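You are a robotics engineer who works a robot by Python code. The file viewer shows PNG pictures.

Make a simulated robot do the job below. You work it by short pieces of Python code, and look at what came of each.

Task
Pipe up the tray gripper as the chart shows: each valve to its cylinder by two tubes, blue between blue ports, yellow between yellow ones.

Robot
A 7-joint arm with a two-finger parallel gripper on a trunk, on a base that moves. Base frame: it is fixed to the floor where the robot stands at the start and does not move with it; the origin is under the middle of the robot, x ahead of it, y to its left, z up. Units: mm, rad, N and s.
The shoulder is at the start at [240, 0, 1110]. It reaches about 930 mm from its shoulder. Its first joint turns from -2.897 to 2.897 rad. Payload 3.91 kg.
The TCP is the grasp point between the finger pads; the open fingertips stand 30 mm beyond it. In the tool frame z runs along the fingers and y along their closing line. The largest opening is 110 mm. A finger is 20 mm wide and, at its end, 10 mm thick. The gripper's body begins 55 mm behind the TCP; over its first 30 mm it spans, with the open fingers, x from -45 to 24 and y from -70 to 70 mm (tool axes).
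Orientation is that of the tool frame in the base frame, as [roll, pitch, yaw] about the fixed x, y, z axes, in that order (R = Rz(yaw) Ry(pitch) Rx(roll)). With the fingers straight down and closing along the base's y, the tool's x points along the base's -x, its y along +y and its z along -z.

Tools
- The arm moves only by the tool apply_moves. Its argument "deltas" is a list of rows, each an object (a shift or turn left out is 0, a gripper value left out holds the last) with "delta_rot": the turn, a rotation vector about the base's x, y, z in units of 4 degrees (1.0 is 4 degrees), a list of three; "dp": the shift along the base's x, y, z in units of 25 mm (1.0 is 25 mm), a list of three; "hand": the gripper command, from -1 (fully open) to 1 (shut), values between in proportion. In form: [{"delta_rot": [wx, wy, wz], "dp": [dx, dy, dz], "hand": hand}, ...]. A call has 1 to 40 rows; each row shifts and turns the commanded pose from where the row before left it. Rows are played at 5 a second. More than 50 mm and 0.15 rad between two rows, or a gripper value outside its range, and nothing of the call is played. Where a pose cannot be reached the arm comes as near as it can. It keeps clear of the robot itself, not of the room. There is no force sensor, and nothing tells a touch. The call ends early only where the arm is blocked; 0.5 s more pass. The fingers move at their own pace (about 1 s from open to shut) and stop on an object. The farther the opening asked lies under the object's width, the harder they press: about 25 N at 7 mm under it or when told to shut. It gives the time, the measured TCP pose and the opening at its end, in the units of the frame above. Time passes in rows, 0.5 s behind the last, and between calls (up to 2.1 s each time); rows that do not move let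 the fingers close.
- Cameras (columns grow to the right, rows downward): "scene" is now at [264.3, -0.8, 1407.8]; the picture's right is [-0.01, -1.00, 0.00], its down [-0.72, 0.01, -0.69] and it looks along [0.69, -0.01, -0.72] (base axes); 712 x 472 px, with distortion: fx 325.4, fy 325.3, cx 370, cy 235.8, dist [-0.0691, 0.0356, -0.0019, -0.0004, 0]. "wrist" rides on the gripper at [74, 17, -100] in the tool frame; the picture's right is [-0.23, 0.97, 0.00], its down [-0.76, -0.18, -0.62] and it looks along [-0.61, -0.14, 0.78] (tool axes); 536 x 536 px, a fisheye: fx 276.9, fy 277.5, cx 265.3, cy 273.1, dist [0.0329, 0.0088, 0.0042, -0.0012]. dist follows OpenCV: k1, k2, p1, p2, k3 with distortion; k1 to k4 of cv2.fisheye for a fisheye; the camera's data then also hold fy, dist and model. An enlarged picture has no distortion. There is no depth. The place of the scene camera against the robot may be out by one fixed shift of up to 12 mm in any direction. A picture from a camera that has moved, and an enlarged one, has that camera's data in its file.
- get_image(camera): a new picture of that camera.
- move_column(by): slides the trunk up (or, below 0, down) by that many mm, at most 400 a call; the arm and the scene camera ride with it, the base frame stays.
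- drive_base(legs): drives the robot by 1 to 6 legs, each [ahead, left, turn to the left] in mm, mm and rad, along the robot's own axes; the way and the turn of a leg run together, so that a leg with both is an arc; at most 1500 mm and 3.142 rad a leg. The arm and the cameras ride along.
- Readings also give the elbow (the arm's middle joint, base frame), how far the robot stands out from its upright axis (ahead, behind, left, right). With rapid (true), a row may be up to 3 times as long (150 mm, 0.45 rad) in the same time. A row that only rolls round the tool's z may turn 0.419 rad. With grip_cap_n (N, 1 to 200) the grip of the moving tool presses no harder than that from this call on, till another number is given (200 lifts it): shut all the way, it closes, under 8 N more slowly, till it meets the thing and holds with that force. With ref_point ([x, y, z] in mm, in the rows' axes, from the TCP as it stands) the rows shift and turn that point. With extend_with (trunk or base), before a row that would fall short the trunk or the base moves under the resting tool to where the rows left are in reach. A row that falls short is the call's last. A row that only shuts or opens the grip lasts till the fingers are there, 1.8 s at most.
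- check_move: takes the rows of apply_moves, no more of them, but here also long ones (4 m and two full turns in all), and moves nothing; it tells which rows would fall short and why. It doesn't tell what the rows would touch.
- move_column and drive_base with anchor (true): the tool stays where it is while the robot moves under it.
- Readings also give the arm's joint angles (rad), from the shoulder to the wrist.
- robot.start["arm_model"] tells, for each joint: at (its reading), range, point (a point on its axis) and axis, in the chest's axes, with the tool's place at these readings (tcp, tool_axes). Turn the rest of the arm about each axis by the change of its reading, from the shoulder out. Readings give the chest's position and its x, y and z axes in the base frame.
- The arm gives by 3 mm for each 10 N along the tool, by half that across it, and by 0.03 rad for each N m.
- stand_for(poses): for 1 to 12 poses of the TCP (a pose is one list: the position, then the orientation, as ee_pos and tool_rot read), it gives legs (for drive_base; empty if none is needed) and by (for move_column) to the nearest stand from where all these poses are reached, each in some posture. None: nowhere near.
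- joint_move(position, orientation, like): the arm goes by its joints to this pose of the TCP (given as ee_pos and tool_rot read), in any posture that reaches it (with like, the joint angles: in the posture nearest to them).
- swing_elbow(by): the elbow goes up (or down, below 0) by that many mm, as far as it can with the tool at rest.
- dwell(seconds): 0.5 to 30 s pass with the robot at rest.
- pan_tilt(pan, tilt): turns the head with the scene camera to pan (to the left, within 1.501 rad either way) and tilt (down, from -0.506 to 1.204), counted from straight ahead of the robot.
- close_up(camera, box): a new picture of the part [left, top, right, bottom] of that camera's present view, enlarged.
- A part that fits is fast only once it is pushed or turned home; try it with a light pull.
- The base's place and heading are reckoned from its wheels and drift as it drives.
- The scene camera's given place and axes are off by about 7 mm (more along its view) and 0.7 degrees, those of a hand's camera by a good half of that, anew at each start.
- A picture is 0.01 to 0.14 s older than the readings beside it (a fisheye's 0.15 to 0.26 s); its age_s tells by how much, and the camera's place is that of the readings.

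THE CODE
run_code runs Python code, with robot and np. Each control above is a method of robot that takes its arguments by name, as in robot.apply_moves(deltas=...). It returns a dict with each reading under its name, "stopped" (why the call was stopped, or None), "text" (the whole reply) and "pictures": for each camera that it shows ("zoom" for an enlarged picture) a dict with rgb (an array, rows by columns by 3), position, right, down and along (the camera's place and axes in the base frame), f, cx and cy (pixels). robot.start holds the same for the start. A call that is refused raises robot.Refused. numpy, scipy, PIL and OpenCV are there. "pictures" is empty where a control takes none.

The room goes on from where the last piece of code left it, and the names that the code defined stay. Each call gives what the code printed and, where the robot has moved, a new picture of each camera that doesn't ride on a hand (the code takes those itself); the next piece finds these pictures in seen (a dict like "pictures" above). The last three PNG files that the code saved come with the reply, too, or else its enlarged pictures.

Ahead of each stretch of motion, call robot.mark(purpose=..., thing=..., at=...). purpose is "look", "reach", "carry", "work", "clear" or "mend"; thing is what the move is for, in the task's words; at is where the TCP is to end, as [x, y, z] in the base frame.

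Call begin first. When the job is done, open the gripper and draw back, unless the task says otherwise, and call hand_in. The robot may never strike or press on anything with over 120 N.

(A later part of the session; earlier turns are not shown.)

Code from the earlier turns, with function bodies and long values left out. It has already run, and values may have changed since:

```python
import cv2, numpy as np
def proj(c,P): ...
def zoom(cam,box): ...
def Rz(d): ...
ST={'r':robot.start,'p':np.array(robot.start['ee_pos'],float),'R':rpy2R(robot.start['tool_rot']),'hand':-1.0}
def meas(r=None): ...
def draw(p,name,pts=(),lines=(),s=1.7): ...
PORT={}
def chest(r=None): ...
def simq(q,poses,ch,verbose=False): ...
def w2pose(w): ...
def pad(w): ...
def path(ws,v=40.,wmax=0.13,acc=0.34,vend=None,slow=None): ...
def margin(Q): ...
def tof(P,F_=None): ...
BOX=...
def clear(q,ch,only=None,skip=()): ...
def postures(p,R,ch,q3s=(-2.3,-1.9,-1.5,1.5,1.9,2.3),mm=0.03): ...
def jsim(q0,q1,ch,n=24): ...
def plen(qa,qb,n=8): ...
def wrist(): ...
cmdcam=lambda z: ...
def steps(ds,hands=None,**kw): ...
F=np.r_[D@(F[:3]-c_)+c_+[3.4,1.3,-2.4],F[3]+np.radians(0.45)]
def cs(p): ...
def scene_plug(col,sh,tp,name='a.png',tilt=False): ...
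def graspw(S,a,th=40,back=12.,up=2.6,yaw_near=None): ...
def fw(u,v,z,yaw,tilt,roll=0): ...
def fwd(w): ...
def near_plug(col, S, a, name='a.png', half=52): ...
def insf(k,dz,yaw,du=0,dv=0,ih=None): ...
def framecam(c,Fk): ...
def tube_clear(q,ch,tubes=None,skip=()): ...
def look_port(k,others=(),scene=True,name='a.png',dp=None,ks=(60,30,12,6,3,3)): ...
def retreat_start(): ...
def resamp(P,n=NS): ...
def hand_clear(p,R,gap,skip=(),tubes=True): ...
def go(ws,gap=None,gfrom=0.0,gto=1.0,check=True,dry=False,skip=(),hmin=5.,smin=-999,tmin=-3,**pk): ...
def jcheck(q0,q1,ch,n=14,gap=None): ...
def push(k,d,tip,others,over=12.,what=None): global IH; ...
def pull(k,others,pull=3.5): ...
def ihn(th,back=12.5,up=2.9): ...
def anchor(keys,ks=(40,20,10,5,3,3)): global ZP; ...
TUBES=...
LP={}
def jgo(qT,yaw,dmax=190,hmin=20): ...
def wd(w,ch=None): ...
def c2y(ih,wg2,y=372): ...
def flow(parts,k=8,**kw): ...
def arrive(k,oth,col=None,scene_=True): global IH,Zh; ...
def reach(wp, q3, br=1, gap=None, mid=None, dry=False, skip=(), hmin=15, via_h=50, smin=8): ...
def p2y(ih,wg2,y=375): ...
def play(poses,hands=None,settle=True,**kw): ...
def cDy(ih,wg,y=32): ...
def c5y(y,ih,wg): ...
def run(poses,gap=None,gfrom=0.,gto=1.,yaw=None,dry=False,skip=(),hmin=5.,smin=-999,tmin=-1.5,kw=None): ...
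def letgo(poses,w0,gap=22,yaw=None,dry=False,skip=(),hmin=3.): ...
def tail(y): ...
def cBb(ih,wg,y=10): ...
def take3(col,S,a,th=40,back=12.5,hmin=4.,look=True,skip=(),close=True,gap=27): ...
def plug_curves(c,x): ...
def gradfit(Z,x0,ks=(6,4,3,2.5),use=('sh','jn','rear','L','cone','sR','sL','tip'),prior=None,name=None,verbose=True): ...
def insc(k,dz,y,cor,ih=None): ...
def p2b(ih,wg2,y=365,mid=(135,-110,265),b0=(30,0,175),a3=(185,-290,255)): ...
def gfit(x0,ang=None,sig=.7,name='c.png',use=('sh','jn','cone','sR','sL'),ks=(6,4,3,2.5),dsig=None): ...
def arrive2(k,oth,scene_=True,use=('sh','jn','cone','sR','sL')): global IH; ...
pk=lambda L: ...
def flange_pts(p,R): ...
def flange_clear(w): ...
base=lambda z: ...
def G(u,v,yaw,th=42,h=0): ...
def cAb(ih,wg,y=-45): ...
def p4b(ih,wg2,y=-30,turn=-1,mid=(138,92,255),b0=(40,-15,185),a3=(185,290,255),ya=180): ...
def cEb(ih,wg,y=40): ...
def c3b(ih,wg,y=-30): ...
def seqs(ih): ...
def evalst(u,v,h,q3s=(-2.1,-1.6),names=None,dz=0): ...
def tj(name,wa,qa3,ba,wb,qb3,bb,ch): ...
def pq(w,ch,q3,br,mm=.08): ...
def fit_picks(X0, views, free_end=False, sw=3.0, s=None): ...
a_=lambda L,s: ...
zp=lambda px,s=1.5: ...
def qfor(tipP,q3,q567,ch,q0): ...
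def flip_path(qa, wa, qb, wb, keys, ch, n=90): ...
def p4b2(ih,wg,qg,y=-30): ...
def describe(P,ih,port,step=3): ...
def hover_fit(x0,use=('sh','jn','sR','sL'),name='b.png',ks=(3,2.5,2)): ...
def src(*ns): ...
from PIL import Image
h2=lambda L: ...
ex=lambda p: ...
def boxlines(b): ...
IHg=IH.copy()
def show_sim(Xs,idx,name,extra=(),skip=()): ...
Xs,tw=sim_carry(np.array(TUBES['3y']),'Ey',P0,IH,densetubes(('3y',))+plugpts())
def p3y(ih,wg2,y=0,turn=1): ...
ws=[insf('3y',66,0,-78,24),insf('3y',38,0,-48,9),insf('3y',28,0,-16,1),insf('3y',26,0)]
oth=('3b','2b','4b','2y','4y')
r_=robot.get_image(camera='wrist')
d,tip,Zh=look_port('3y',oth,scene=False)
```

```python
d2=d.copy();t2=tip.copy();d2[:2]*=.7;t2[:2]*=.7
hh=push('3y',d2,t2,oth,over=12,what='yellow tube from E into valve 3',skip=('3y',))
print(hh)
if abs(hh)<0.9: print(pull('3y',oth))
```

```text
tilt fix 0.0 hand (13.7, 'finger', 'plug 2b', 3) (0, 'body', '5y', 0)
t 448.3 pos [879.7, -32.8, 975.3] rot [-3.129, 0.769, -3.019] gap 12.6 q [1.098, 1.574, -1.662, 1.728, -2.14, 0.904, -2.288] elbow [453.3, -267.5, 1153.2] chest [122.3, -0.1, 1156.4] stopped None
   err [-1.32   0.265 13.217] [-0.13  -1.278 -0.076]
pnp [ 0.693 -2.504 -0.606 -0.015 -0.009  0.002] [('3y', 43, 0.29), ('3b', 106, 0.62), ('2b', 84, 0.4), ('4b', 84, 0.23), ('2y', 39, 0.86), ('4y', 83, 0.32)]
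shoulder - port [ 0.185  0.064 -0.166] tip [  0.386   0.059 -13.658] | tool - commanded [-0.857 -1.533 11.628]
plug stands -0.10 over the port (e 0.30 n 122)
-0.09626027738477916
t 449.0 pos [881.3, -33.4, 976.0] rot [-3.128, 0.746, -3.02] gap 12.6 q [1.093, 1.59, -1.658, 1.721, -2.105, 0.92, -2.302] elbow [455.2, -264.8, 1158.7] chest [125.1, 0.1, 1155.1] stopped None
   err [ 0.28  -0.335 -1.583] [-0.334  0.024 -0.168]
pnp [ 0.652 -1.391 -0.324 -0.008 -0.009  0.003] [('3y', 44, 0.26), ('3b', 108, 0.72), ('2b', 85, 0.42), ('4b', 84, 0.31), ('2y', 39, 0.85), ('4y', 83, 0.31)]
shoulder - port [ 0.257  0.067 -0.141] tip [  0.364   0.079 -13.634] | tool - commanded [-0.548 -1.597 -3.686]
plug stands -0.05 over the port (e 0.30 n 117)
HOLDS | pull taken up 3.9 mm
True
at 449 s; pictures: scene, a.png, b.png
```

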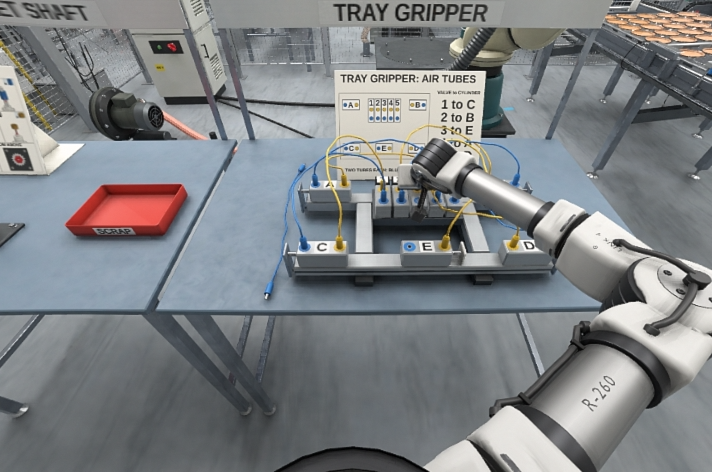

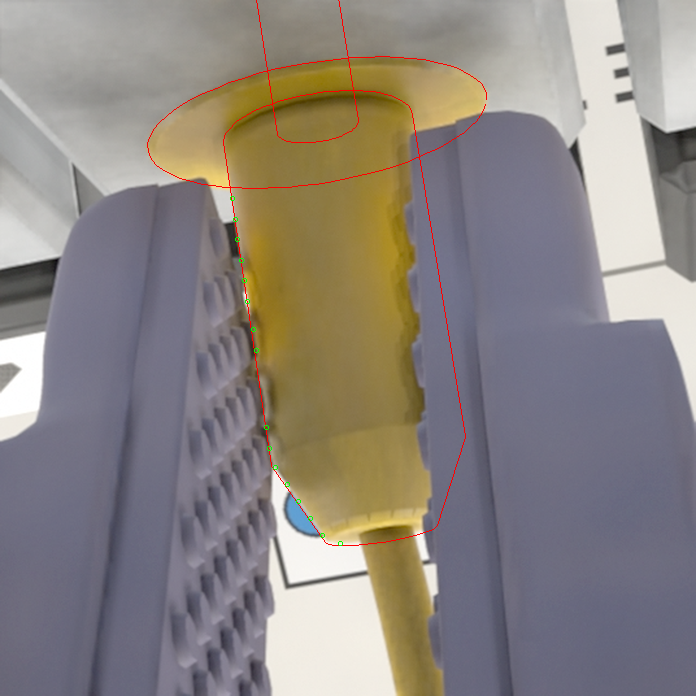

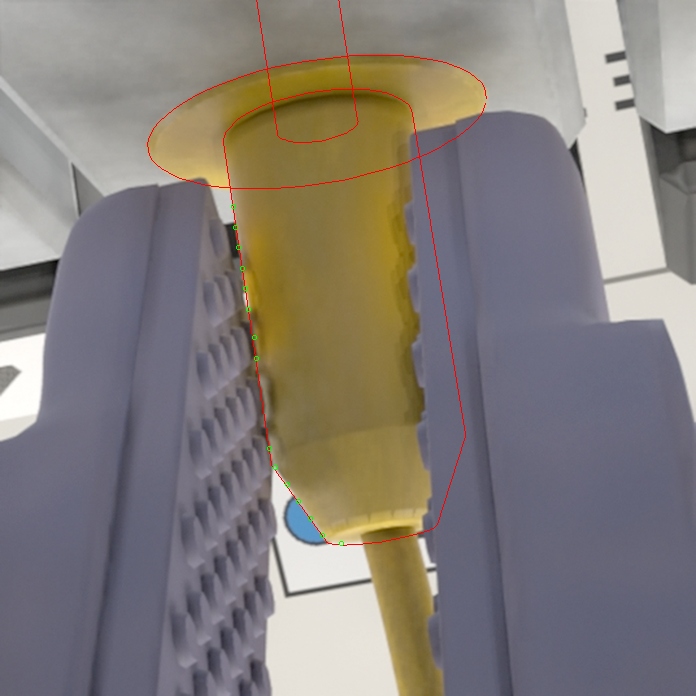

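```python
S,a=scene_plug('b',(268,293),(266,300),name='a.png');LP['L2n']=(tof(S),np.degrees(np.arctan2(a[1],a[0])-F[3]));print(LP['L2n'])
Sf,af=scene_plug('b',(304,166),(307,163),name='b.png');print(tof(Sf))
ch=chest()
for th in (42,):
    for dy in(0,5,10,14):
        w=graspw(S,a,th,yaw_near=0);w[3]+=dy;print(dy,fwd(w),hand_clear(*w2pose(pad(w)),27),wd(w))
w=graspw(S,a,42,yaw_near=0);w[3]+=5
for q0 in postures(*w2pose(pad(w)),ch,(-1.5,-1.8,-2.1),.02): print(q0.round(2),margin(q0).round(2),clear(q0,ch,'arm'),tube_clear(q0,ch))
for yw in(0,20,40,55):
    w=insf('Eb',0,yw,ih=ihn(42));print(yw,wd(w),hand_clear(*w2pose(pad(w)),19,skip=('E',)),[q0.round(2) for q0 in postures(*w2pose(pad(w)),ch,(-1.7,),.02)])
Zl=zoom('scene',[240,130,480,320]);Image.fromarray(Zl['rgb']).resize((1068,712),Image.LANCZOS).save('c.png')
```

```text
plug [620.748 273.623 853.604] az -178.4 el 0.0 e 0.25 frame [-246.  337.  -86.]
(array([-245.865,  336.666,  -86.5  ]), np.float64(-184.97427443057077))
plug [1097.242  315.569  853.604] az -7.9 el 0.0 e 0.26 frame [232. 324. -86.]
[232.29  323.515 -86.5  ]
0 [-233.9  335.6  -84.1   -5.   -48.     0. ] ((-11.7, 'body', 'pC'), 0.4, (33, 'body', '1b')) 657
5 [-233.9  335.6  -84.1    0.   -48.     0. ] ((-11.9, 'body', 'pC'), 0.4, (39, 'body', '1b')) 662
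10 [-233.9  335.6  -84.1    5.   -48.     0. ] ((-10.3, 'body', 'pC'), 0.4, (45, 'body', '1b')) 666
14 [-233.9  335.6  -84.1    9.   -48.     0. ] ((-6.5, 'body', 'pC'), 0.4, (48, 'body', '1b')) 669
[ 0.18  1.45 -1.8   1.03  2.22 -1.87  0.88] [2.68 0.71 0.77 0.99 0.64 0.13 2.12] (np.float64(22.698458427549355), 'flange', 'pC') (-21, 'fore', '1b')
[ 0.18  1.45 -1.8   1.03 -0.92  1.87 -2.26] [2.68 0.71 0.77 0.99 1.94 0.13 0.74] (np.float64(22.72929888539207), 'flange', 'pC') (-20, 'fore', '1b')
[ 0.12  1.61 -2.1   1.03  2.49 -1.75  0.75] [2.75 0.55 0.47 0.99 0.37 0.25 2.25] (np.float64(22.650767832902915), 'flange', 'pC') (-11, 'fore', '1b')
[ 0.12  1.61 -2.1   1.03 -0.65  1.75 -2.39] [2.75 0.55 0.47 0.99 2.21 0.25 0.61] (np.float64(22.693320553544204), 'flange', 'pC') (-11, 'fore', '1b')
0 334 ((42.2, 'finger', 'plug Ey'), 97.8, (47, 'finger', '3y')) [array([ 1.44,  1.67, -1.7 ,  2.38,  0.87, -1.04,  1.18]), array([ 1.44,  1.67, -1.7 ,  2.38, -2.27,  1.04, -1.96])]
20 360 ((36.7, 'finger', 'plug Ey'), 97.8, (41, 'finger', '3y')) [array([ 1.54,  1.67, -1.7 ,  2.29,  1.17, -0.76,  0.6 ]), array([ 1.54,  1.67, -1.7 ,  2.29, -1.97,  0.76, -2.54])]
40 406 ((25.6, 'finger', 'plug Ey'), 97.8, (27, 'body', '3y')) [array([ 1.55,  1.66, -1.7 ,  2.15,  1.69, -0.68, -0.17]), array([ 1.55,  1.66, -1.7 ,  2.15, -1.45,  0.68,  2.98])]
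55 446 ((19.4, 'finger', 'plug Ey'), 97.8, (10, 'body', '3y')) [array([ 1.51,  1.66, -1.7 ,  2.01,  2.03, -0.79, -0.67]), array([ 1.51,  1.66, -1.7 ,  2.01, -1.11,  0.79,  2.47])]
at 449 s; pictures: a.png, b.png, c.png
```

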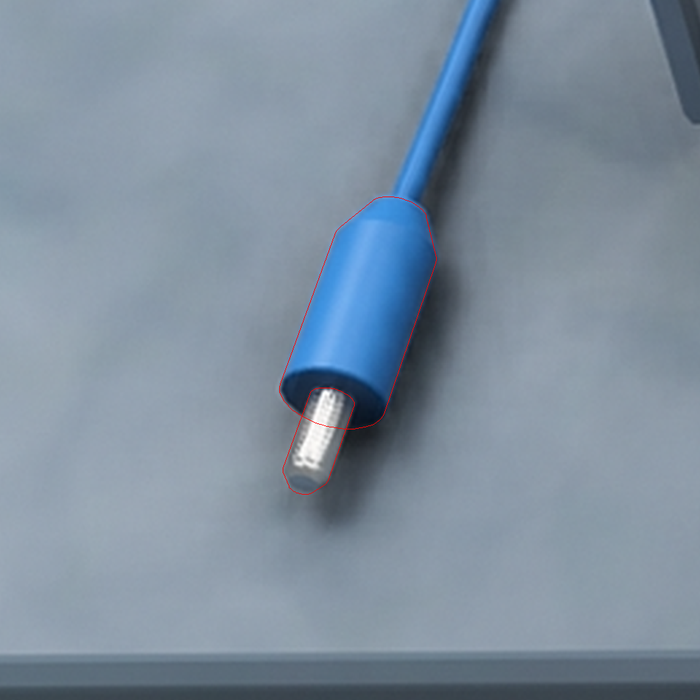

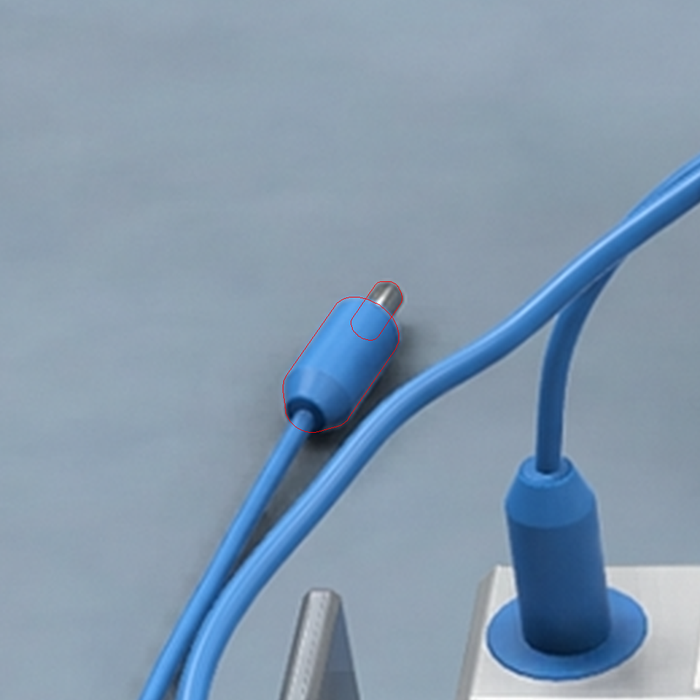

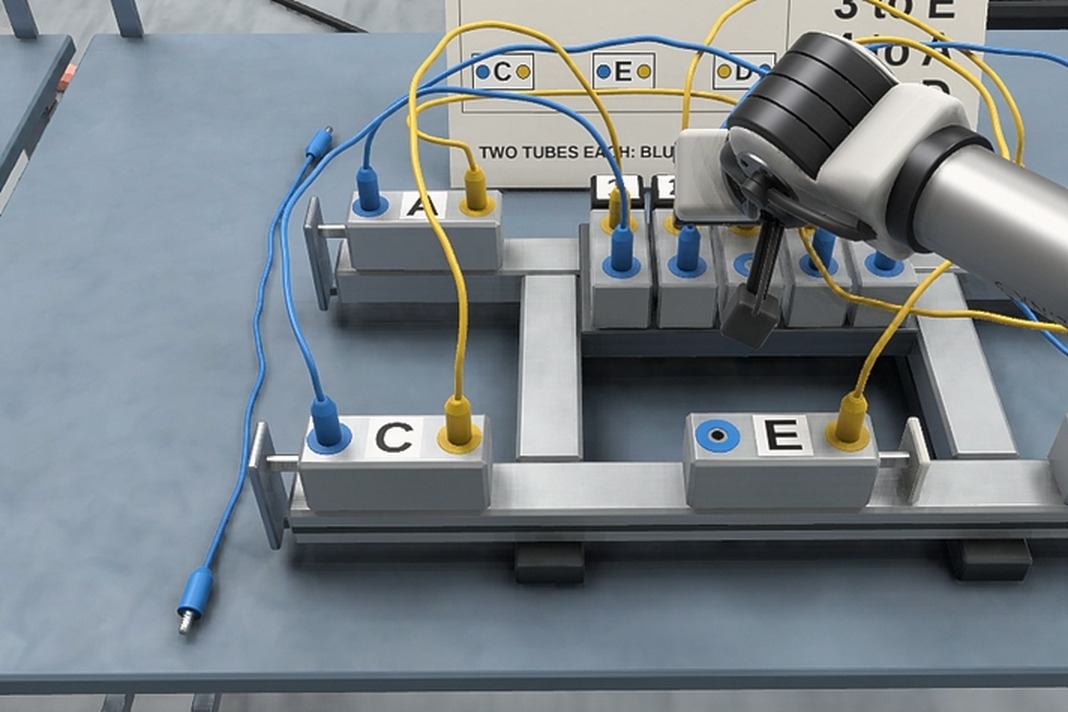

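```python
def leftgrasp(S,a,th,off,dy,back=10.5,up=3.1):
    w=graspw(S,a,th,back,up,yaw_near=0);n=np.array([-a[1],a[0],0]);n*=np.sign(n@Rz(np.degrees(F[3]))[:,1]);w[:3]+=off*n;w[3]+=dy;return w
for th in (42,48,53):
    for off,dy,g in[(3,20,32),(6,17,37),(6,20,38)]:
        w=leftgrasp(S,a,th,off,dy);print(th,off,dy,hand_clear(*w2pose(pad(w)),g),wd(w))
    w=leftgrasp(S,a,th,3,20)
    for q0 in postures(*w2pose(pad(w)),ch,(-1.8,-2.1,-2.3,-2.45),.02):
        if q0[5]<0: print('    ',q0.round(2),margin(q0).min().round(2),round(clear(q0,ch,'arm')[0]),clear(q0,ch,'arm')[1:],tube_clear(q0,ch))
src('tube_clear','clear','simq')
```

```text
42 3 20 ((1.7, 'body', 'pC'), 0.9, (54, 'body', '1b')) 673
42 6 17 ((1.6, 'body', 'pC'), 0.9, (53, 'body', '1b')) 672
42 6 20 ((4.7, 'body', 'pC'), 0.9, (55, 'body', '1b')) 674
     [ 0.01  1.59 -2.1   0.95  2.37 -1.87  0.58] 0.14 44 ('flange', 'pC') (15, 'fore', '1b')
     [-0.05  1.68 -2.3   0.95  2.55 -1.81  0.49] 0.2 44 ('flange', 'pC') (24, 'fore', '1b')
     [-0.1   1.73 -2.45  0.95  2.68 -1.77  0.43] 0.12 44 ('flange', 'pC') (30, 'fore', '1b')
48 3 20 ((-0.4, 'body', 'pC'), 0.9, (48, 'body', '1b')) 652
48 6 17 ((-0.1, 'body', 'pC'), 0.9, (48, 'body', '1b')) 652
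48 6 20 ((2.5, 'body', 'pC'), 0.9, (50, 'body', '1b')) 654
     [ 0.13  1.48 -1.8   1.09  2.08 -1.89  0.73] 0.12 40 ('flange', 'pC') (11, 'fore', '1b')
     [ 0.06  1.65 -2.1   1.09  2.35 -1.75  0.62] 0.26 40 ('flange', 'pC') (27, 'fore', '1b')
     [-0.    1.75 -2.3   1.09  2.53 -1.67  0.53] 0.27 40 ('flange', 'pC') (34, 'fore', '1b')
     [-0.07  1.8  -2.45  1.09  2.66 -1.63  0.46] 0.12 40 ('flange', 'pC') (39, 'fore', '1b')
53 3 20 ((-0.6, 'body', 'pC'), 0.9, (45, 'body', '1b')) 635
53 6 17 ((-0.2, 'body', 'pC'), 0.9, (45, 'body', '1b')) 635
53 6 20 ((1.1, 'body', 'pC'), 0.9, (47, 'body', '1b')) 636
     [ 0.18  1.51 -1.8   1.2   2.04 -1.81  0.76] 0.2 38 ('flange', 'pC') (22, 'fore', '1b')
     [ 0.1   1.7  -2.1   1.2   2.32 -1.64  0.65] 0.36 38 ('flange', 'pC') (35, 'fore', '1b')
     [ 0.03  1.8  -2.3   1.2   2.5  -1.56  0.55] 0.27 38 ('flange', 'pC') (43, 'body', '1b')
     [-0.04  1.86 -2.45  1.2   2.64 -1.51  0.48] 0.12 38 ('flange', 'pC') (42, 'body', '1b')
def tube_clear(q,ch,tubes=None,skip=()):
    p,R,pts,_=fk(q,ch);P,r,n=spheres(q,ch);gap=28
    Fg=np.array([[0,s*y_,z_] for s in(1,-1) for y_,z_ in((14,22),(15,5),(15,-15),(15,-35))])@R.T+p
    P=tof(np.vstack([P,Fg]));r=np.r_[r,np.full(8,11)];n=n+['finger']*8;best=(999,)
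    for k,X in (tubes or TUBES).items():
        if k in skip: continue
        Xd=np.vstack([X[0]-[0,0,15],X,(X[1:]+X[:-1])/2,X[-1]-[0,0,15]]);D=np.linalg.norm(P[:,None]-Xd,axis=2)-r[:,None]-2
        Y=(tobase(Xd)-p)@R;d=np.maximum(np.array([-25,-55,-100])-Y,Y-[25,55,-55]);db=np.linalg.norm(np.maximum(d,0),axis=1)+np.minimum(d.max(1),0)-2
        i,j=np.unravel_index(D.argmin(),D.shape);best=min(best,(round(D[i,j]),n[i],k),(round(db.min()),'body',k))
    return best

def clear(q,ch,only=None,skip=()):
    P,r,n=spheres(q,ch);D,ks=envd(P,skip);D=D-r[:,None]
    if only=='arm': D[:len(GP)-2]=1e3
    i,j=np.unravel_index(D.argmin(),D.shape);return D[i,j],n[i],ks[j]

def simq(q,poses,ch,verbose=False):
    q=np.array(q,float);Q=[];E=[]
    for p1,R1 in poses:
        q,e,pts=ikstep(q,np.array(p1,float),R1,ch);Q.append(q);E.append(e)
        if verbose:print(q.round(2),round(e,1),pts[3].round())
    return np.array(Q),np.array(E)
at 449 s; pictures: none, as the robot has not moved
```

```python
th=45;wgE=leftgrasp(S,a,th,6,20);wpE=wgE.copy();wpE[:3]+=Rz(np.degrees(F[3]))@[10,8,75];print(fwd(wpE))
w_,zt=retreat_start();res=[]
starts=[(-95,8,115,0,42),(-100,12,125,10,55),(-110,20,150,20,62),(-110,30,160,30,70)]
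ends=[tuple(fwd(wpE)[:5]),(-215,345,120,10,-30),(-190,300,170,5,-10),(-170,250,180,0,10),(-150,200,185,0,25),(-130,150,185,0,40),(-150,200,185,-30,25),(-170,250,180,-30,10)]
for st in starts:
    wr=[w_,w_+np.r_[-22*zt+[0,0,10],0,0,0],fw(*st)];Pr=path(wr,v=36,slow=(1,0,.45));Q,E=simq(ST['r']['joint angles'],Pr,ch);qe=Q[-1];print(st,qe.round(2))
    for en in ends:
        for q3 in(-1.7,-2.0,-2.25):
            qT=pq(fw(*en),ch,q3,-1)
            if qT is None: continue
            j=jsim(qe,qT,ch,14);L=plen(qe,qT,14)+np.linalg.norm(np.array(en[:3])-fwd(wpE)[:3])+np.linalg.norm(st[:3]);res.append((round(L),j['dev'],j['sink'],st,en,qT.round(2).tolist()))
for r_ in sorted([r_ for r_ in res if r_[1]<190])[:14]: print(r_)
print([r_ for r_ in sorted(res,key=lambda r_:r_[1]) if r_[4]==ends[0]][:2])
```

```text
[-224.9  349.7   -9.    15.   -45.     0. ]
(-95, 8, 115, 0, 42) [ 1.3   1.74 -1.48  2.03 -1.92  1.06 -2.26]
(-100, 12, 125, 10, 55) [ 1.44  1.64 -1.48  2.14 -2.07  0.81 -2.37]
(-110, 20, 150, 20, 62) [ 1.52  1.61 -1.46  2.14 -1.92  0.62 -2.64]
(-110, 30, 160, 30, 70) [ 1.58  1.61 -1.52  2.1  -1.65  0.37 -3.  ]
(865, 144, 0, (-110, 30, 160, 30, 70), (-130, 150, 185, 0, 40), [1.1, 2.05, -1.4, 2.11, 1.42, -1.15, 1.21])
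(865, 144, 0, (-110, 30, 160, 30, 70), (-130, 150, 185, 0, 40), [1.1, 2.05, -1.4, 2.11, 1.42, -1.15, 1.21])
(887, 156, 0, (-110, 30, 160, 30, 70), (-130, 150, 185, 0, 40), [1.07, 1.95, -1.35, 2.11, 1.37, -1.25, 1.19])
(905, 175, 0, (-110, 30, 160, 30, 70), (-150, 200, 185, 0, 25), [0.91, 2.07, -1.4, 1.94, 1.7, -1.34, 1.13])
(905, 175, 0, (-110, 30, 160, 30, 70), (-150, 200, 185, 0, 25), [0.91, 2.07, -1.4, 1.94, 1.7, -1.34, 1.13])
(921, 143, 0, (-110, 20, 150, 20, 62), (-130, 150, 185, 0, 40), [1.1, 2.05, -1.4, 2.11, 1.42, -1.15, 1.21])
(921, 143, 0, (-110, 20, 150, 20, 62), (-130, 150, 185, 0, 40), [1.1, 2.05, -1.4, 2.11, 1.42, -1.15, 1.21])
(924, 183, 0, (-110, 30, 160, 30, 70), (-150, 200, 185, 0, 25), [0.89, 1.99, -1.35, 1.94, 1.64, -1.42, 1.13])
(939, 188, 0, (-110, 30, 160, 30, 70), (-150, 200, 185, -30, 25), [0.75, 2.08, -1.45, 1.86, 1.66, -1.57, 1.66])
(946, 155, 0, (-110, 20, 150, 20, 62), (-130, 150, 185, 0, 40), [1.07, 1.95, -1.35, 2.11, 1.37, -1.25, 1.19])
(952, 176, 0, (-110, 20, 150, 20, 62), (-150, 200, 185, 0, 25), [0.91, 2.07, -1.4, 1.94, 1.7, -1.34, 1.13])
(952, 176, 0, (-110, 20, 150, 20, 62), (-150, 200, 185, 0, 25), [0.91, 2.07, -1.4, 1.94, 1.7, -1.34, 1.13])
(953, 143, 0, (-100, 12, 125, 10, 55), (-130, 150, 185, 0, 40), [1.1, 2.05, -1.4, 2.11, 1.42, -1.15, 1.21])
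(953, 143, 0, (-100, 12, 125, 10, 55), (-130, 150, 185, 0, 40), [1.1, 2.05, -1.4, 2.11, 1.42, -1.15, 1.21])
[(985, 243, 65, (-100, 12, 125, 10, 55), (np.float64(-224.9), np.float64(349.7), np.float64(-9.0), np.float64(15.0), np.float64(-45.0)), [-0.03, 1.81, -2.25, 1.0, 2.58, -1.85, 0.54]), (971, 244, 68, (-110, 30, 160, 30, 70), (np.float64(-224.9), np.float64(349.7), np.float64(-9.0), np.float64(15.0), np.float64(-45.0)), [-0.03, 1.81, -2.25, 1.0, 2.58, -1.85, 0.54])]
at 449 s; pictures: none, as the robot has not moved
```

```python
for st,en in [((-105,16,140,15,58),(-150,200,185,0,25)),((-105,16,140,15,58),(-165,235,165,5,15)),((-110,20,150,20,62),(-170,270,150,10,10)),((-110,20,150,20,62),(-160,290,140,25,15)),((-110,20,150,20,62),(-140,320,120,40,30))]:
    wr=[w_,w_+np.r_[-22*zt+[0,0,10],0,0,0],fw(*st)];Pr=path(wr,v=36,slow=(1,0,.45));Q,E=simq(ST['r']['joint angles'],Pr,ch);qe=Q[-1]
    for q3 in(-1.6,-2.2):
        qT=pq(fw(*en),ch,q3,-1)
        if qT is None: print('none');continue
        j=jcheck(qe,qT,ch,gap=20);P=path([fw(*en),fw(-210,345,70,15,-25),wpE,wgE]);Q,E=simq(qT,P,ch)
        print(st,en,qT.round(2),j['dev'],j['len'],j['hand'][2],j['tubes'],'| rows',len(P),E.max().round(1),Q[-1].round(2),margin(Q).min().round(2),tube_clear(Q[-1],ch))
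```

```text
(-105, 16, 140, 15, 58) (-150, 200, 185, 0, 25) [ 0.91  2.07 -1.4   1.94  1.7  -1.34  1.13] 176 538 (75, 'tip', '5y', 0) (57, 'finger', '5y') | rows 15 0.0 [ 0.08  1.51 -1.87  1.01  2.16 -1.91  0.68] 0.01 (11, 'fore', '1b')
(-105, 16, 140, 15, 58) (-150, 200, 185, 0, 25) [ 0.91  2.07 -1.4   1.94  1.7  -1.34  1.13] 176 538 (75, 'tip', '5y', 0) (57, 'finger', '5y') | rows 15 0.0 [ 0.08  1.51 -1.87  1.01  2.16 -1.91  0.68] 0.01 (11, 'fore', '1b')
(-105, 16, 140, 15, 58) (-165, 235, 165, 5, 15) [ 0.77  1.98 -1.4   1.85  1.78 -1.48  1.04] 203 594 (70, 'tip', '1y', 22) (57, 'finger', '5y') | rows 14 0.1 [ 0.07  1.54 -1.94  1.01  2.22 -1.88  0.66] 0.03 (14, 'fore', '1b')
(-105, 16, 140, 15, 58) (-165, 235, 165, 5, 15) [ 0.77  1.98 -1.4   1.85  1.78 -1.48  1.04] 203 594 (70, 'tip', '1y', 22) (57, 'finger', '5y') | rows 14 0.1 [ 0.07  1.54 -1.94  1.01  2.22 -1.88  0.66] 0.03 (14, 'fore', '1b')
(-110, 20, 150, 20, 62) (-170, 270, 150, 10, 10) [ 0.67  2.03 -1.5   1.78  1.89 -1.44  0.96] 200 576 (56, 'tip', '1y', 21) (58, 'finger', '1y') | rows 13 0.1 [ 0.08  1.51 -1.88  1.01  2.17 -1.9   0.68] 0.01 (12, 'fore', '1b')
(-110, 20, 150, 20, 62) (-170, 270, 150, 10, 10) [ 0.67  2.03 -1.5   1.78  1.89 -1.44  0.96] 200 576 (56, 'tip', '1y', 21) (58, 'finger', '1y') | rows 13 0.1 [ 0.08  1.51 -1.88  1.01  2.17 -1.9   0.68] 0.01 (12, 'fore', '1b')
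(-110, 20, 150, 20, 62) (-160, 290, 140, 25, 15) [ 0.67  1.99 -1.5   1.81  1.82 -1.34  0.74] 191 562 (61, 'tip', '1y', 21) (65, 'finger', '1y') | rows 14 0.1 [ 0.08  1.53 -1.91  1.01  2.19 -1.89  0.67] 0.02 (13, 'fore', '1b')
(-110, 20, 150, 20, 62) (-160, 290, 140, 25, 15) [ 0.67  1.99 -1.5   1.81  1.82 -1.34  0.74] 191 562 (61, 'tip', '1y', 21) (65, 'finger', '1y') | rows 14 0.1 [ 0.08  1.53 -1.91  1.01  2.19 -1.89  0.67] 0.02 (13, 'fore', '1b')
(-110, 20, 150, 20, 62) (-140, 320, 120, 40, 30) [ 0.74  2.03 -1.6   1.93  1.72 -0.93  0.56] 144 481 (52, 'tip', '1b', 23) (55, 'finger', '1b') | rows 16 0.0 [ 0.05  1.58 -2.02  1.01  2.29 -1.84  0.63] 0.06 (18, 'fore', '1b')
(-110, 20, 150, 20, 62) (-140, 320, 120, 40, 30) [ 0.74  2.03 -1.6   1.93  1.72 -0.93  0.56] 144 481 (52, 'tip', '1b', 23) (55, 'finger', '1b') | rows 16 0.0 [ 0.05  1.58 -2.02  1.01  2.29 -1.84  0.63] 0.06 (18, 'fore', '1b')
at 449 s; pictures: none, as the robot has not moved
```

```python
th=50;wgE=leftgrasp(S,a,th,7,20);print(hand_clear(*w2pose(pad(wgE)),40));wpE=wgE.copy();wpE[:3]+=Rz(np.degrees(F[3]))@[8,8,65]
for st in [(-105,18,140,15,56),(-110,22,150,22,60)]:
  wr=[w_,w_+np.r_[-22*zt+[0,0,10],0,0,0],fw(*st)];Pr=path(wr,v=36,slow=(1,0,.45));Q,E=simq(ST['r']['joint angles'],Pr,ch);qe=Q[-1]
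  for en in [(-140,320,120,40,30),(-160,360,100,45,22),(-180,360,100,45,12),(-170,380,80,60,20),(-200,380,70,60,10)]:
    for q3 in(-1.7,):
        qT=pq(fw(*en),ch,q3,-1)
        if qT is None: print('none');continue
        j=jcheck(qe,qT,ch,gap=20);P=path([fw(*en),wpE,wgE]);Q,E=simq(qT,P,ch)
        print(st,en,qT.round(2),j['dev'],j['len'],j['sink'],j['hand'][2],j['tubes'],'| rows',len(P),E.max().round(1),Q[-1].round(2),margin(Q).min().round(2),min(tube_clear(q_,ch) for q_ in Q))
```

```text
((2.8, 'body', 'pC'), 0.9, (50, 'body', '1b'))
(-105, 18, 140, 15, 56) (-140, 320, 120, 40, 30) [ 0.74  2.03 -1.6   1.93  1.72 -0.93  0.56] 148 505 0 (52, 'tip', '1b', 23) (55, 'finger', '1b') | rows 16 0.1 [ 0.09  1.63 -2.02  1.12  2.27 -1.74  0.66] 0.09 (29, 'fore', '1b')
(-105, 18, 140, 15, 56) (-160, 360, 100, 45, 22) [ 0.58  1.96 -1.6   1.84  1.76 -1.1   0.51] 175 573 0 (63, 'tip', '1y', 3) (58, 'finger', '5y') | rows 15 0.1 [ 0.1   1.6  -1.98  1.12  2.23 -1.76  0.68] 0.13 (27, 'fore', '1b')
(-105, 18, 140, 15, 56) (-180, 360, 100, 45, 12) [ 0.5   1.97 -1.6   1.77  1.86 -1.28  0.48] 197 620 0 (63, 'tip', '1b', 21) (58, 'finger', '5y') | rows 14 0.1 [ 0.11  1.6  -1.97  1.12  2.22 -1.77  0.68] 0.12 (26, 'fore', '1b')
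(-105, 18, 140, 15, 56) (-170, 380, 80, 60, 20) [ 0.52  2.01 -1.7   1.8   1.91 -1.02  0.18] 167 576 0 (54, 'tip', '1y', 3) (58, 'finger', '5y') | rows 15 0.0 [ 0.07  1.67 -2.1   1.12  2.34 -1.71  0.63] 0.1 (33, 'fore', '1b')
(-105, 18, 140, 15, 56) (-200, 380, 70, 60, 10) [ 0.44  2.   -1.7   1.78  1.93 -1.2   0.24] 192 622 0 (56, 'tip', '1y', 3) (58, 'finger', '5y') | rows 14 0.0 [ 0.08  1.65 -2.07  1.12  2.31 -1.72  0.64] 0.14 (32, 'fore', '1b')
(-110, 22, 150, 22, 60) (-140, 320, 120, 40, 30) [ 0.74  2.03 -1.6   1.93  1.72 -0.93  0.56] 148 482 0 (52, 'tip', '1b', 23) (55, 'finger', '1b') | rows 16 0.1 [ 0.09  1.63 -2.02  1.12  2.27 -1.74  0.66] 0.09 (29, 'fore', '1b')
(-110, 22, 150, 22, 60) (-160, 360, 100, 45, 22) [ 0.58  1.96 -1.6   1.84  1.76 -1.1   0.51] 174 552 0 (64, 'tip', '1b', 22) (67, 'finger', '1b') | rows 15 0.1 [ 0.1   1.6  -1.98  1.12  2.23 -1.76  0.68] 0.13 (27, 'fore', '1b')
(-110, 22, 150, 22, 60) (-180, 360, 100, 45, 12) [ 0.5   1.97 -1.6   1.77  1.86 -1.28  0.48] 195 597 0 (60, 'tip', '1b', 21) (63, 'finger', '1b') | rows 14 0.1 [ 0.11  1.6  -1.97  1.12  2.22 -1.77  0.68] 0.12 (26, 'fore', '1b')
(-110, 22, 150, 22, 60) (-170, 380, 80, 60, 20) [ 0.52  2.01 -1.7   1.8   1.91 -1.02  0.18] 167 557 0 (62, 'cam', '1y', 19) (62, 'finger', '1b') | rows 15 0.0 [ 0.07  1.67 -2.1   1.12  2.34 -1.71  0.63] 0.1 (33, 'fore', '1b')
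(-110, 22, 150, 22, 60) (-200, 380, 70, 60, 10) [ 0.44  2.   -1.7   1.78  1.93 -1.2   0.24] 190 603 0 (57, 'tip', '1b', 19) (59, 'finger', '1b') | rows 14 0.0 [ 0.08  1.65 -2.07  1.12  2.31 -1.72  0.64] 0.14 (32, 'fore', '1b')
at 449 s; pictures: none, as the robot has not moved
```

```python
st=(-108,20,146,20,58)
wr=[w_,w_+np.r_[-24*zt+[0,0,8],0,0,0],fw(-55,6,80,3,47),fw(*st)];Pr=path(wr,v=36,slow=(1,0,.45))
robot.mark(purpose='clear',thing='yellow tube in valve 3',at=[float(v) for v in Pr[-1][0]])
r=letgo(Pr,w_,19.5,yaw=20,skip=('3y','5y'))
Wa=wrist();Za=zoom('scene',[330,110,560,270]);vWa=framecam(cmdcam(Wa),F);vZa=framecam(cs(Za),F)
Image.fromarray(Wa['rgb']).resize((1072,1072),Image.LANCZOS).save('a.png');Image.fromarray(Za['rgb']).save('b.png')
```

```text
rows 11 | sim err 0.1 marg [1.37 0.5  0.91 0.45 0.77 1.05 0.33] end [ 1.49  1.65 -1.46  2.11 -1.84  0.67 -2.68] 
  hand (7.6, 'tip', 'valves', 0) (18.0, 'tip', 'plug 2b', 0) table 99.1 tubes (2, 'body', '4b', 0) (-1, 'finger', '5y', 0) | arm 96 ('flange', 'valves') tubes (9, 'body', '4b') | every row is in reach
t 451.9 pos [771.2, -36.0, 1103.0] rot [-3.137, 1.011, -2.676] gap 19.5 q [1.492, 1.648, -1.463, 2.115, -1.85, 0.672, -2.667] elbow [328.1, -333.6, 1185.8] chest [124.4, 0.0, 1155.5] stopped None
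   err [-0.182  0.474  0.999]
at 452 s; pictures: scene, a.png, b.png
```

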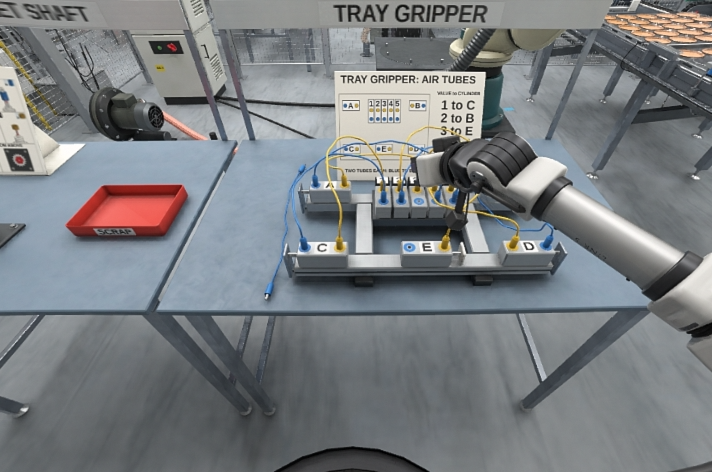

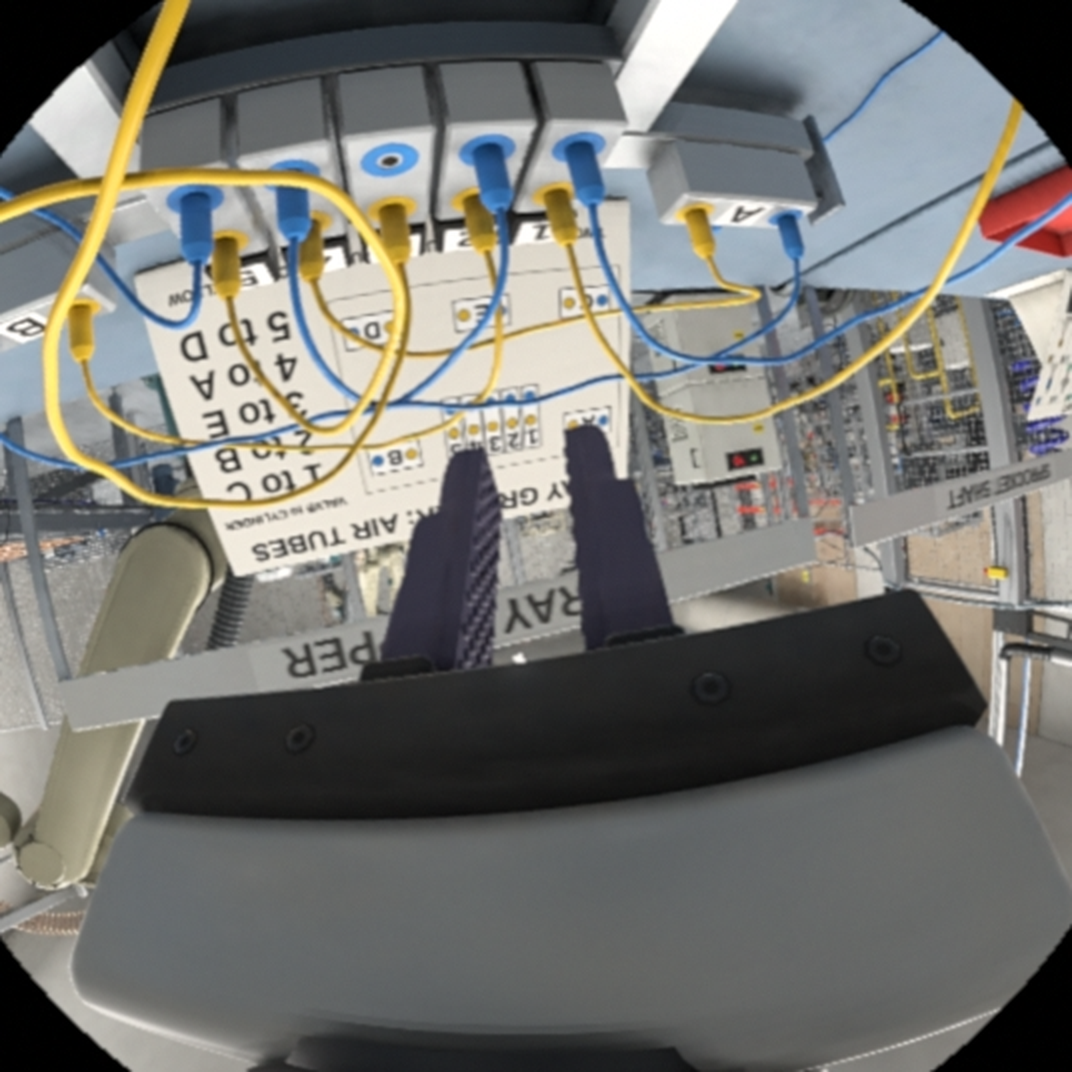

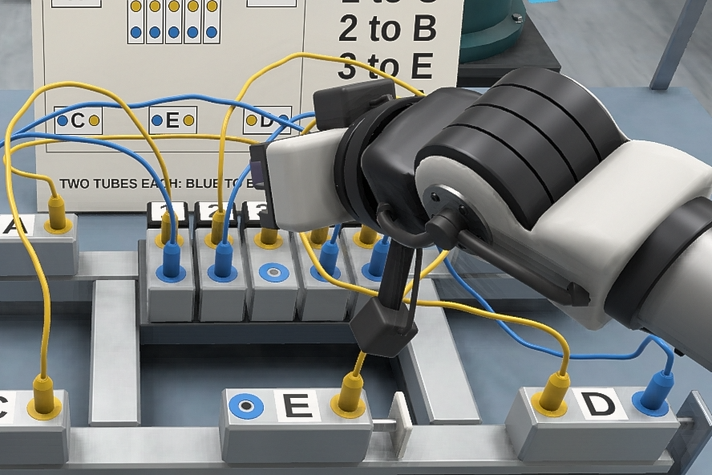

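```python
X0=Xs[-1].copy();X0[-1]=np.r_[PORT['3y'],30]
pk3=[(vWa,h2([(175,5),(140,90),(112,180),(80,270),(53,330),(52,400),(72,455),(130,490),(210,504),(290,495),(345,455),(385,390),(402,320),(402,265)])),(vZa,[[(355,372),(362,352)],[(405,295),(425,272),(445,252)],[(272,225),(280,205)]])]
X3=fit_picks(X0,pk3,sw=6);TUBES['3y']=X3;print(np.round(resamp(X3,12)).astype(int).tolist())
ch=chest();qe=np.array(ST['r']['joint angles']);en=(-165,365,92,50,20);qT=pq(fw(*en),ch,-1.7,-1);print(qT,jcheck(qe,qT,ch,gap=20))
robot.mark(purpose='reach',thing='near plug of the last blue tube',at=[float(v) for v in w2pose(pad(wgE))[0]])
r=jgo(qT,50)
Wb=wrist();Zb=zoom('scene',[330,110,560,270]);vWb=framecam(cmdcam(Wb),F);vZb=framecam(cs(Zb),F)
draw(vZb,'b.png',lines=[proj(vZb,np.array(TUBES[k])) for k in('3y','5y','4b','2b')],s=1.5);Image.fromarray(Wb['rgb']).resize((1072,1072),Image.LANCZOS).save('a.png')
```

```text
[[-189, -36, 30], [-166, -50, 52], [-138, -71, 52], [-111, -94, 54], [-91, -119, 69], [-73, -131, 97], [-55, -115, 121], [-44, -83, 133], [-39, -48, 133], [-39, -20, 112], [-38, -4, 80], [-29, 1, 46], [0, 0, 30]]
[ 0.548  2.054 -1.7    1.818  1.893 -1.015  0.367] {'dev': 163, 'sink': 0, 'tubes': (63, 'finger', '5y'), 'hand': ((104.4, 'tip', 'pC', 23), 180.5, (62, 'tip', '1b', 21)), 'len': 545, 'arm': 186}
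{'dev': 163, 'sink': 0, 'tubes': (63, 'finger', '5y'), 'hand': ((104.4, 'tip', 'pC', 23), 180.5, (62, 'tip', '1b', 21)), 'len': 545, 'arm': 186}
t 457.2 pos [691.8, 302.0, 1058.7] rot [3.139, 0.352, -2.155] gap 19.5 q [0.562, 1.878, -1.55, 1.817, 1.738, -1.19, 0.412] elbow [549.8, -103.8, 1262.8] chest [124.6, 0.1, 1151.5] stopped None
   wanted [ 0.548  2.054 -1.7    1.818  1.893 -1.015  0.367] err [-0.366 -0.523 -1.532]
at 457 s; pictures: scene, b.png, a.png
```

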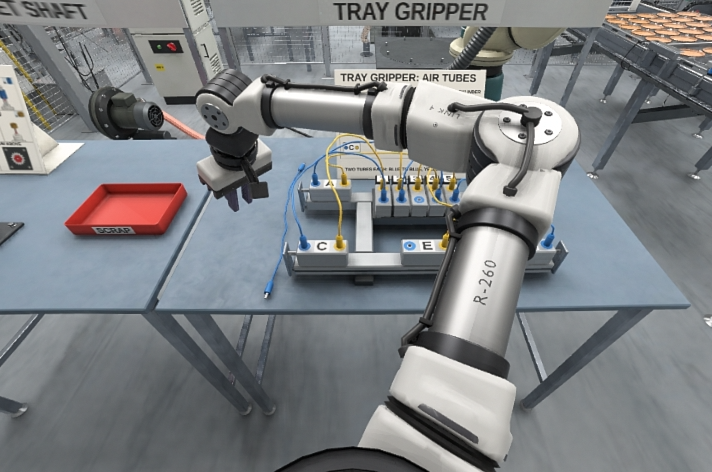

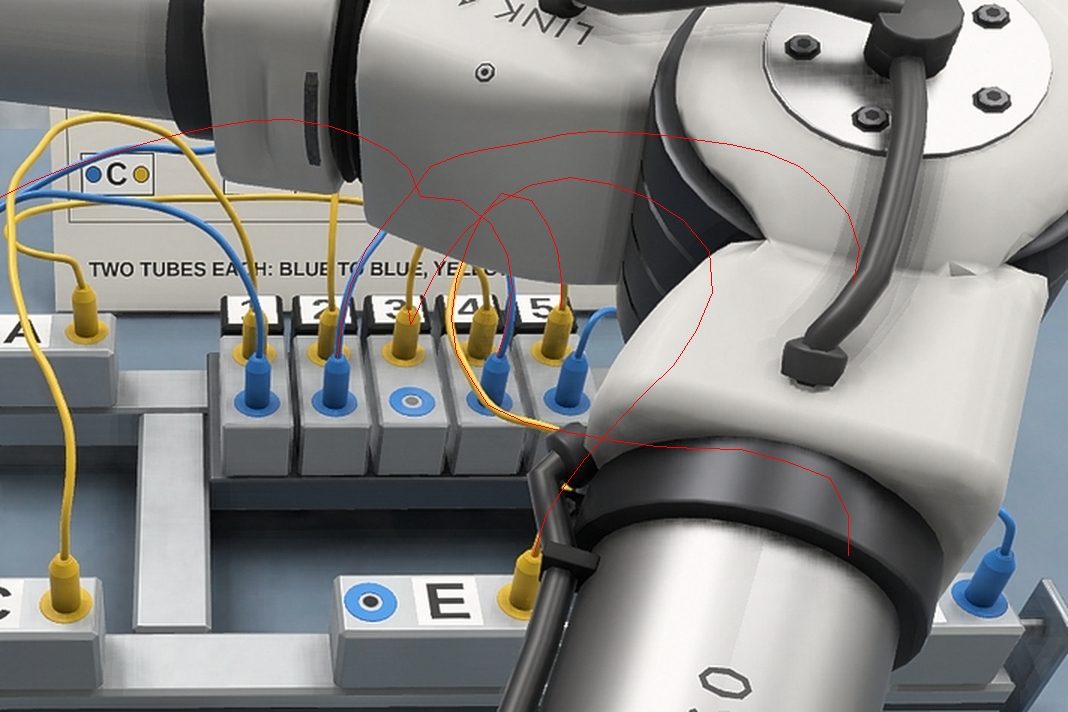

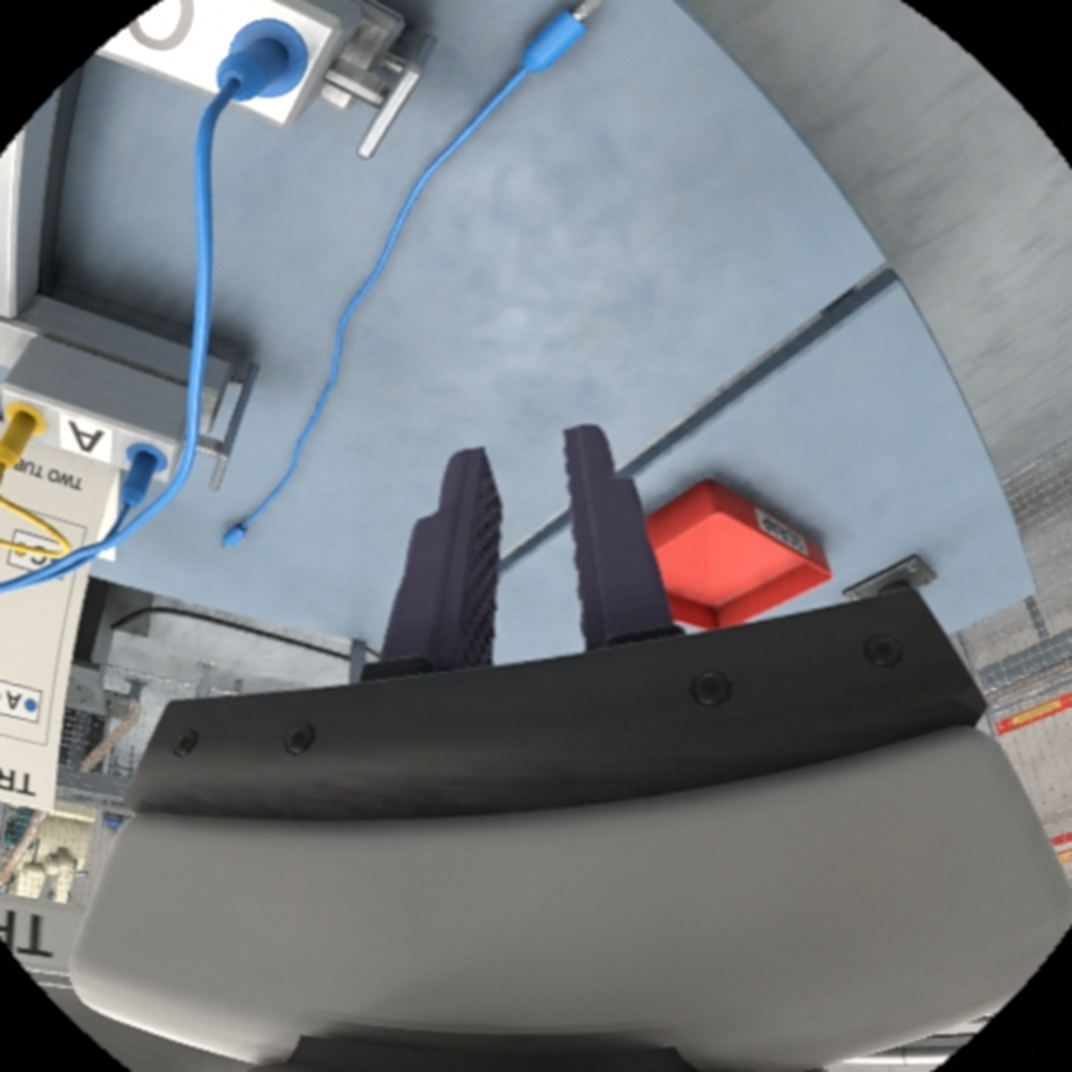

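```python
off=anchor(['Cb','Ab','Ay'])
wpE=wgE.copy();wpE[:3]+=Rz(np.degrees(F[3]))@[6,8,55]
w1=fw(-205,362,40,32,-12)
Q,P=go([w1,wpE],gap=38,gfrom=.4,dry=True);Q2,E2=simq(Q[-1],path([wpE,wgE]),chest());print(Q2[-1],tube_clear(Q2[-1],chest()))
r=go([w1,wpE],gap=38,gfrom=.4)
S1,a1=near_plug('b',S,a,name='b.png');print(np.degrees(np.arctan2(a1[1],a1[0])-F[3]))
Wb=wrist();c1=framecam(cmdcam(Wb),F);draw(c1,'a.png',lines=[proj(c1,np.linspace(L[0],L[1],5)) for k in('pC','C') for L in boxlines(BOX[k])],s=2)
```

```text
pnp [-4.339  0.839  3.488 -0.007 -0.002 -0.002] [('Cb', 83, 0.17), ('Ab', 85, 0.11)]
tips - commanded [ 6.174 -0.495 -0.677] turn [ 0.148 -0.416 -0.06 ]
rows 13 | sim err 0.1 marg [2.31 0.25 0.68 0.76 0.62 0.15 2.28] end [ 0.11  1.65 -1.89  1.12  2.24 -1.86  0.72] 
  hand (23.6, 'finger', 'pC', 12) table 55.9 tubes (41, 'body', '1b', 12) | arm 83 ('flange', 'pC') tubes (41, 'body', '1b') | every row is in reach
[ 0.116  1.581 -1.931  1.123  2.192 -1.791  0.697] (24, 'fore', '1b')
rows 13 | sim err 0.1 marg [2.31 0.25 0.68 0.76 0.62 0.15 2.28] end [ 0.11  1.65 -1.89  1.12  2.24 -1.86  0.72] 
  hand (23.6, 'finger', 'pC', 12) table 55.9 tubes (41, 'body', '1b', 12) | arm 83 ('flange', 'pC') tubes (41, 'body', '1b') | every row is in reach
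t 460.2 pos [653.1, 297.3, 933.2] rot [-3.137, -0.696, -2.766] gap 37.6 q [0.108, 1.649, -1.881, 1.119, 2.234, -1.862, 0.728] elbow [581.3, 47.8, 1170.2] chest [125.3, -1.3, 1152.4] stopped None
   err [-0.91   0.635 -0.253] [-0.143 -0.188  0.057]
plug [615.36  270.669 853.843] az -178.0 el 2.1 e 0.15 n 240 frame [-252.  334.  -86.]
-184.61466237210442
at 460 s; pictures: scene, b.png, a.png
```

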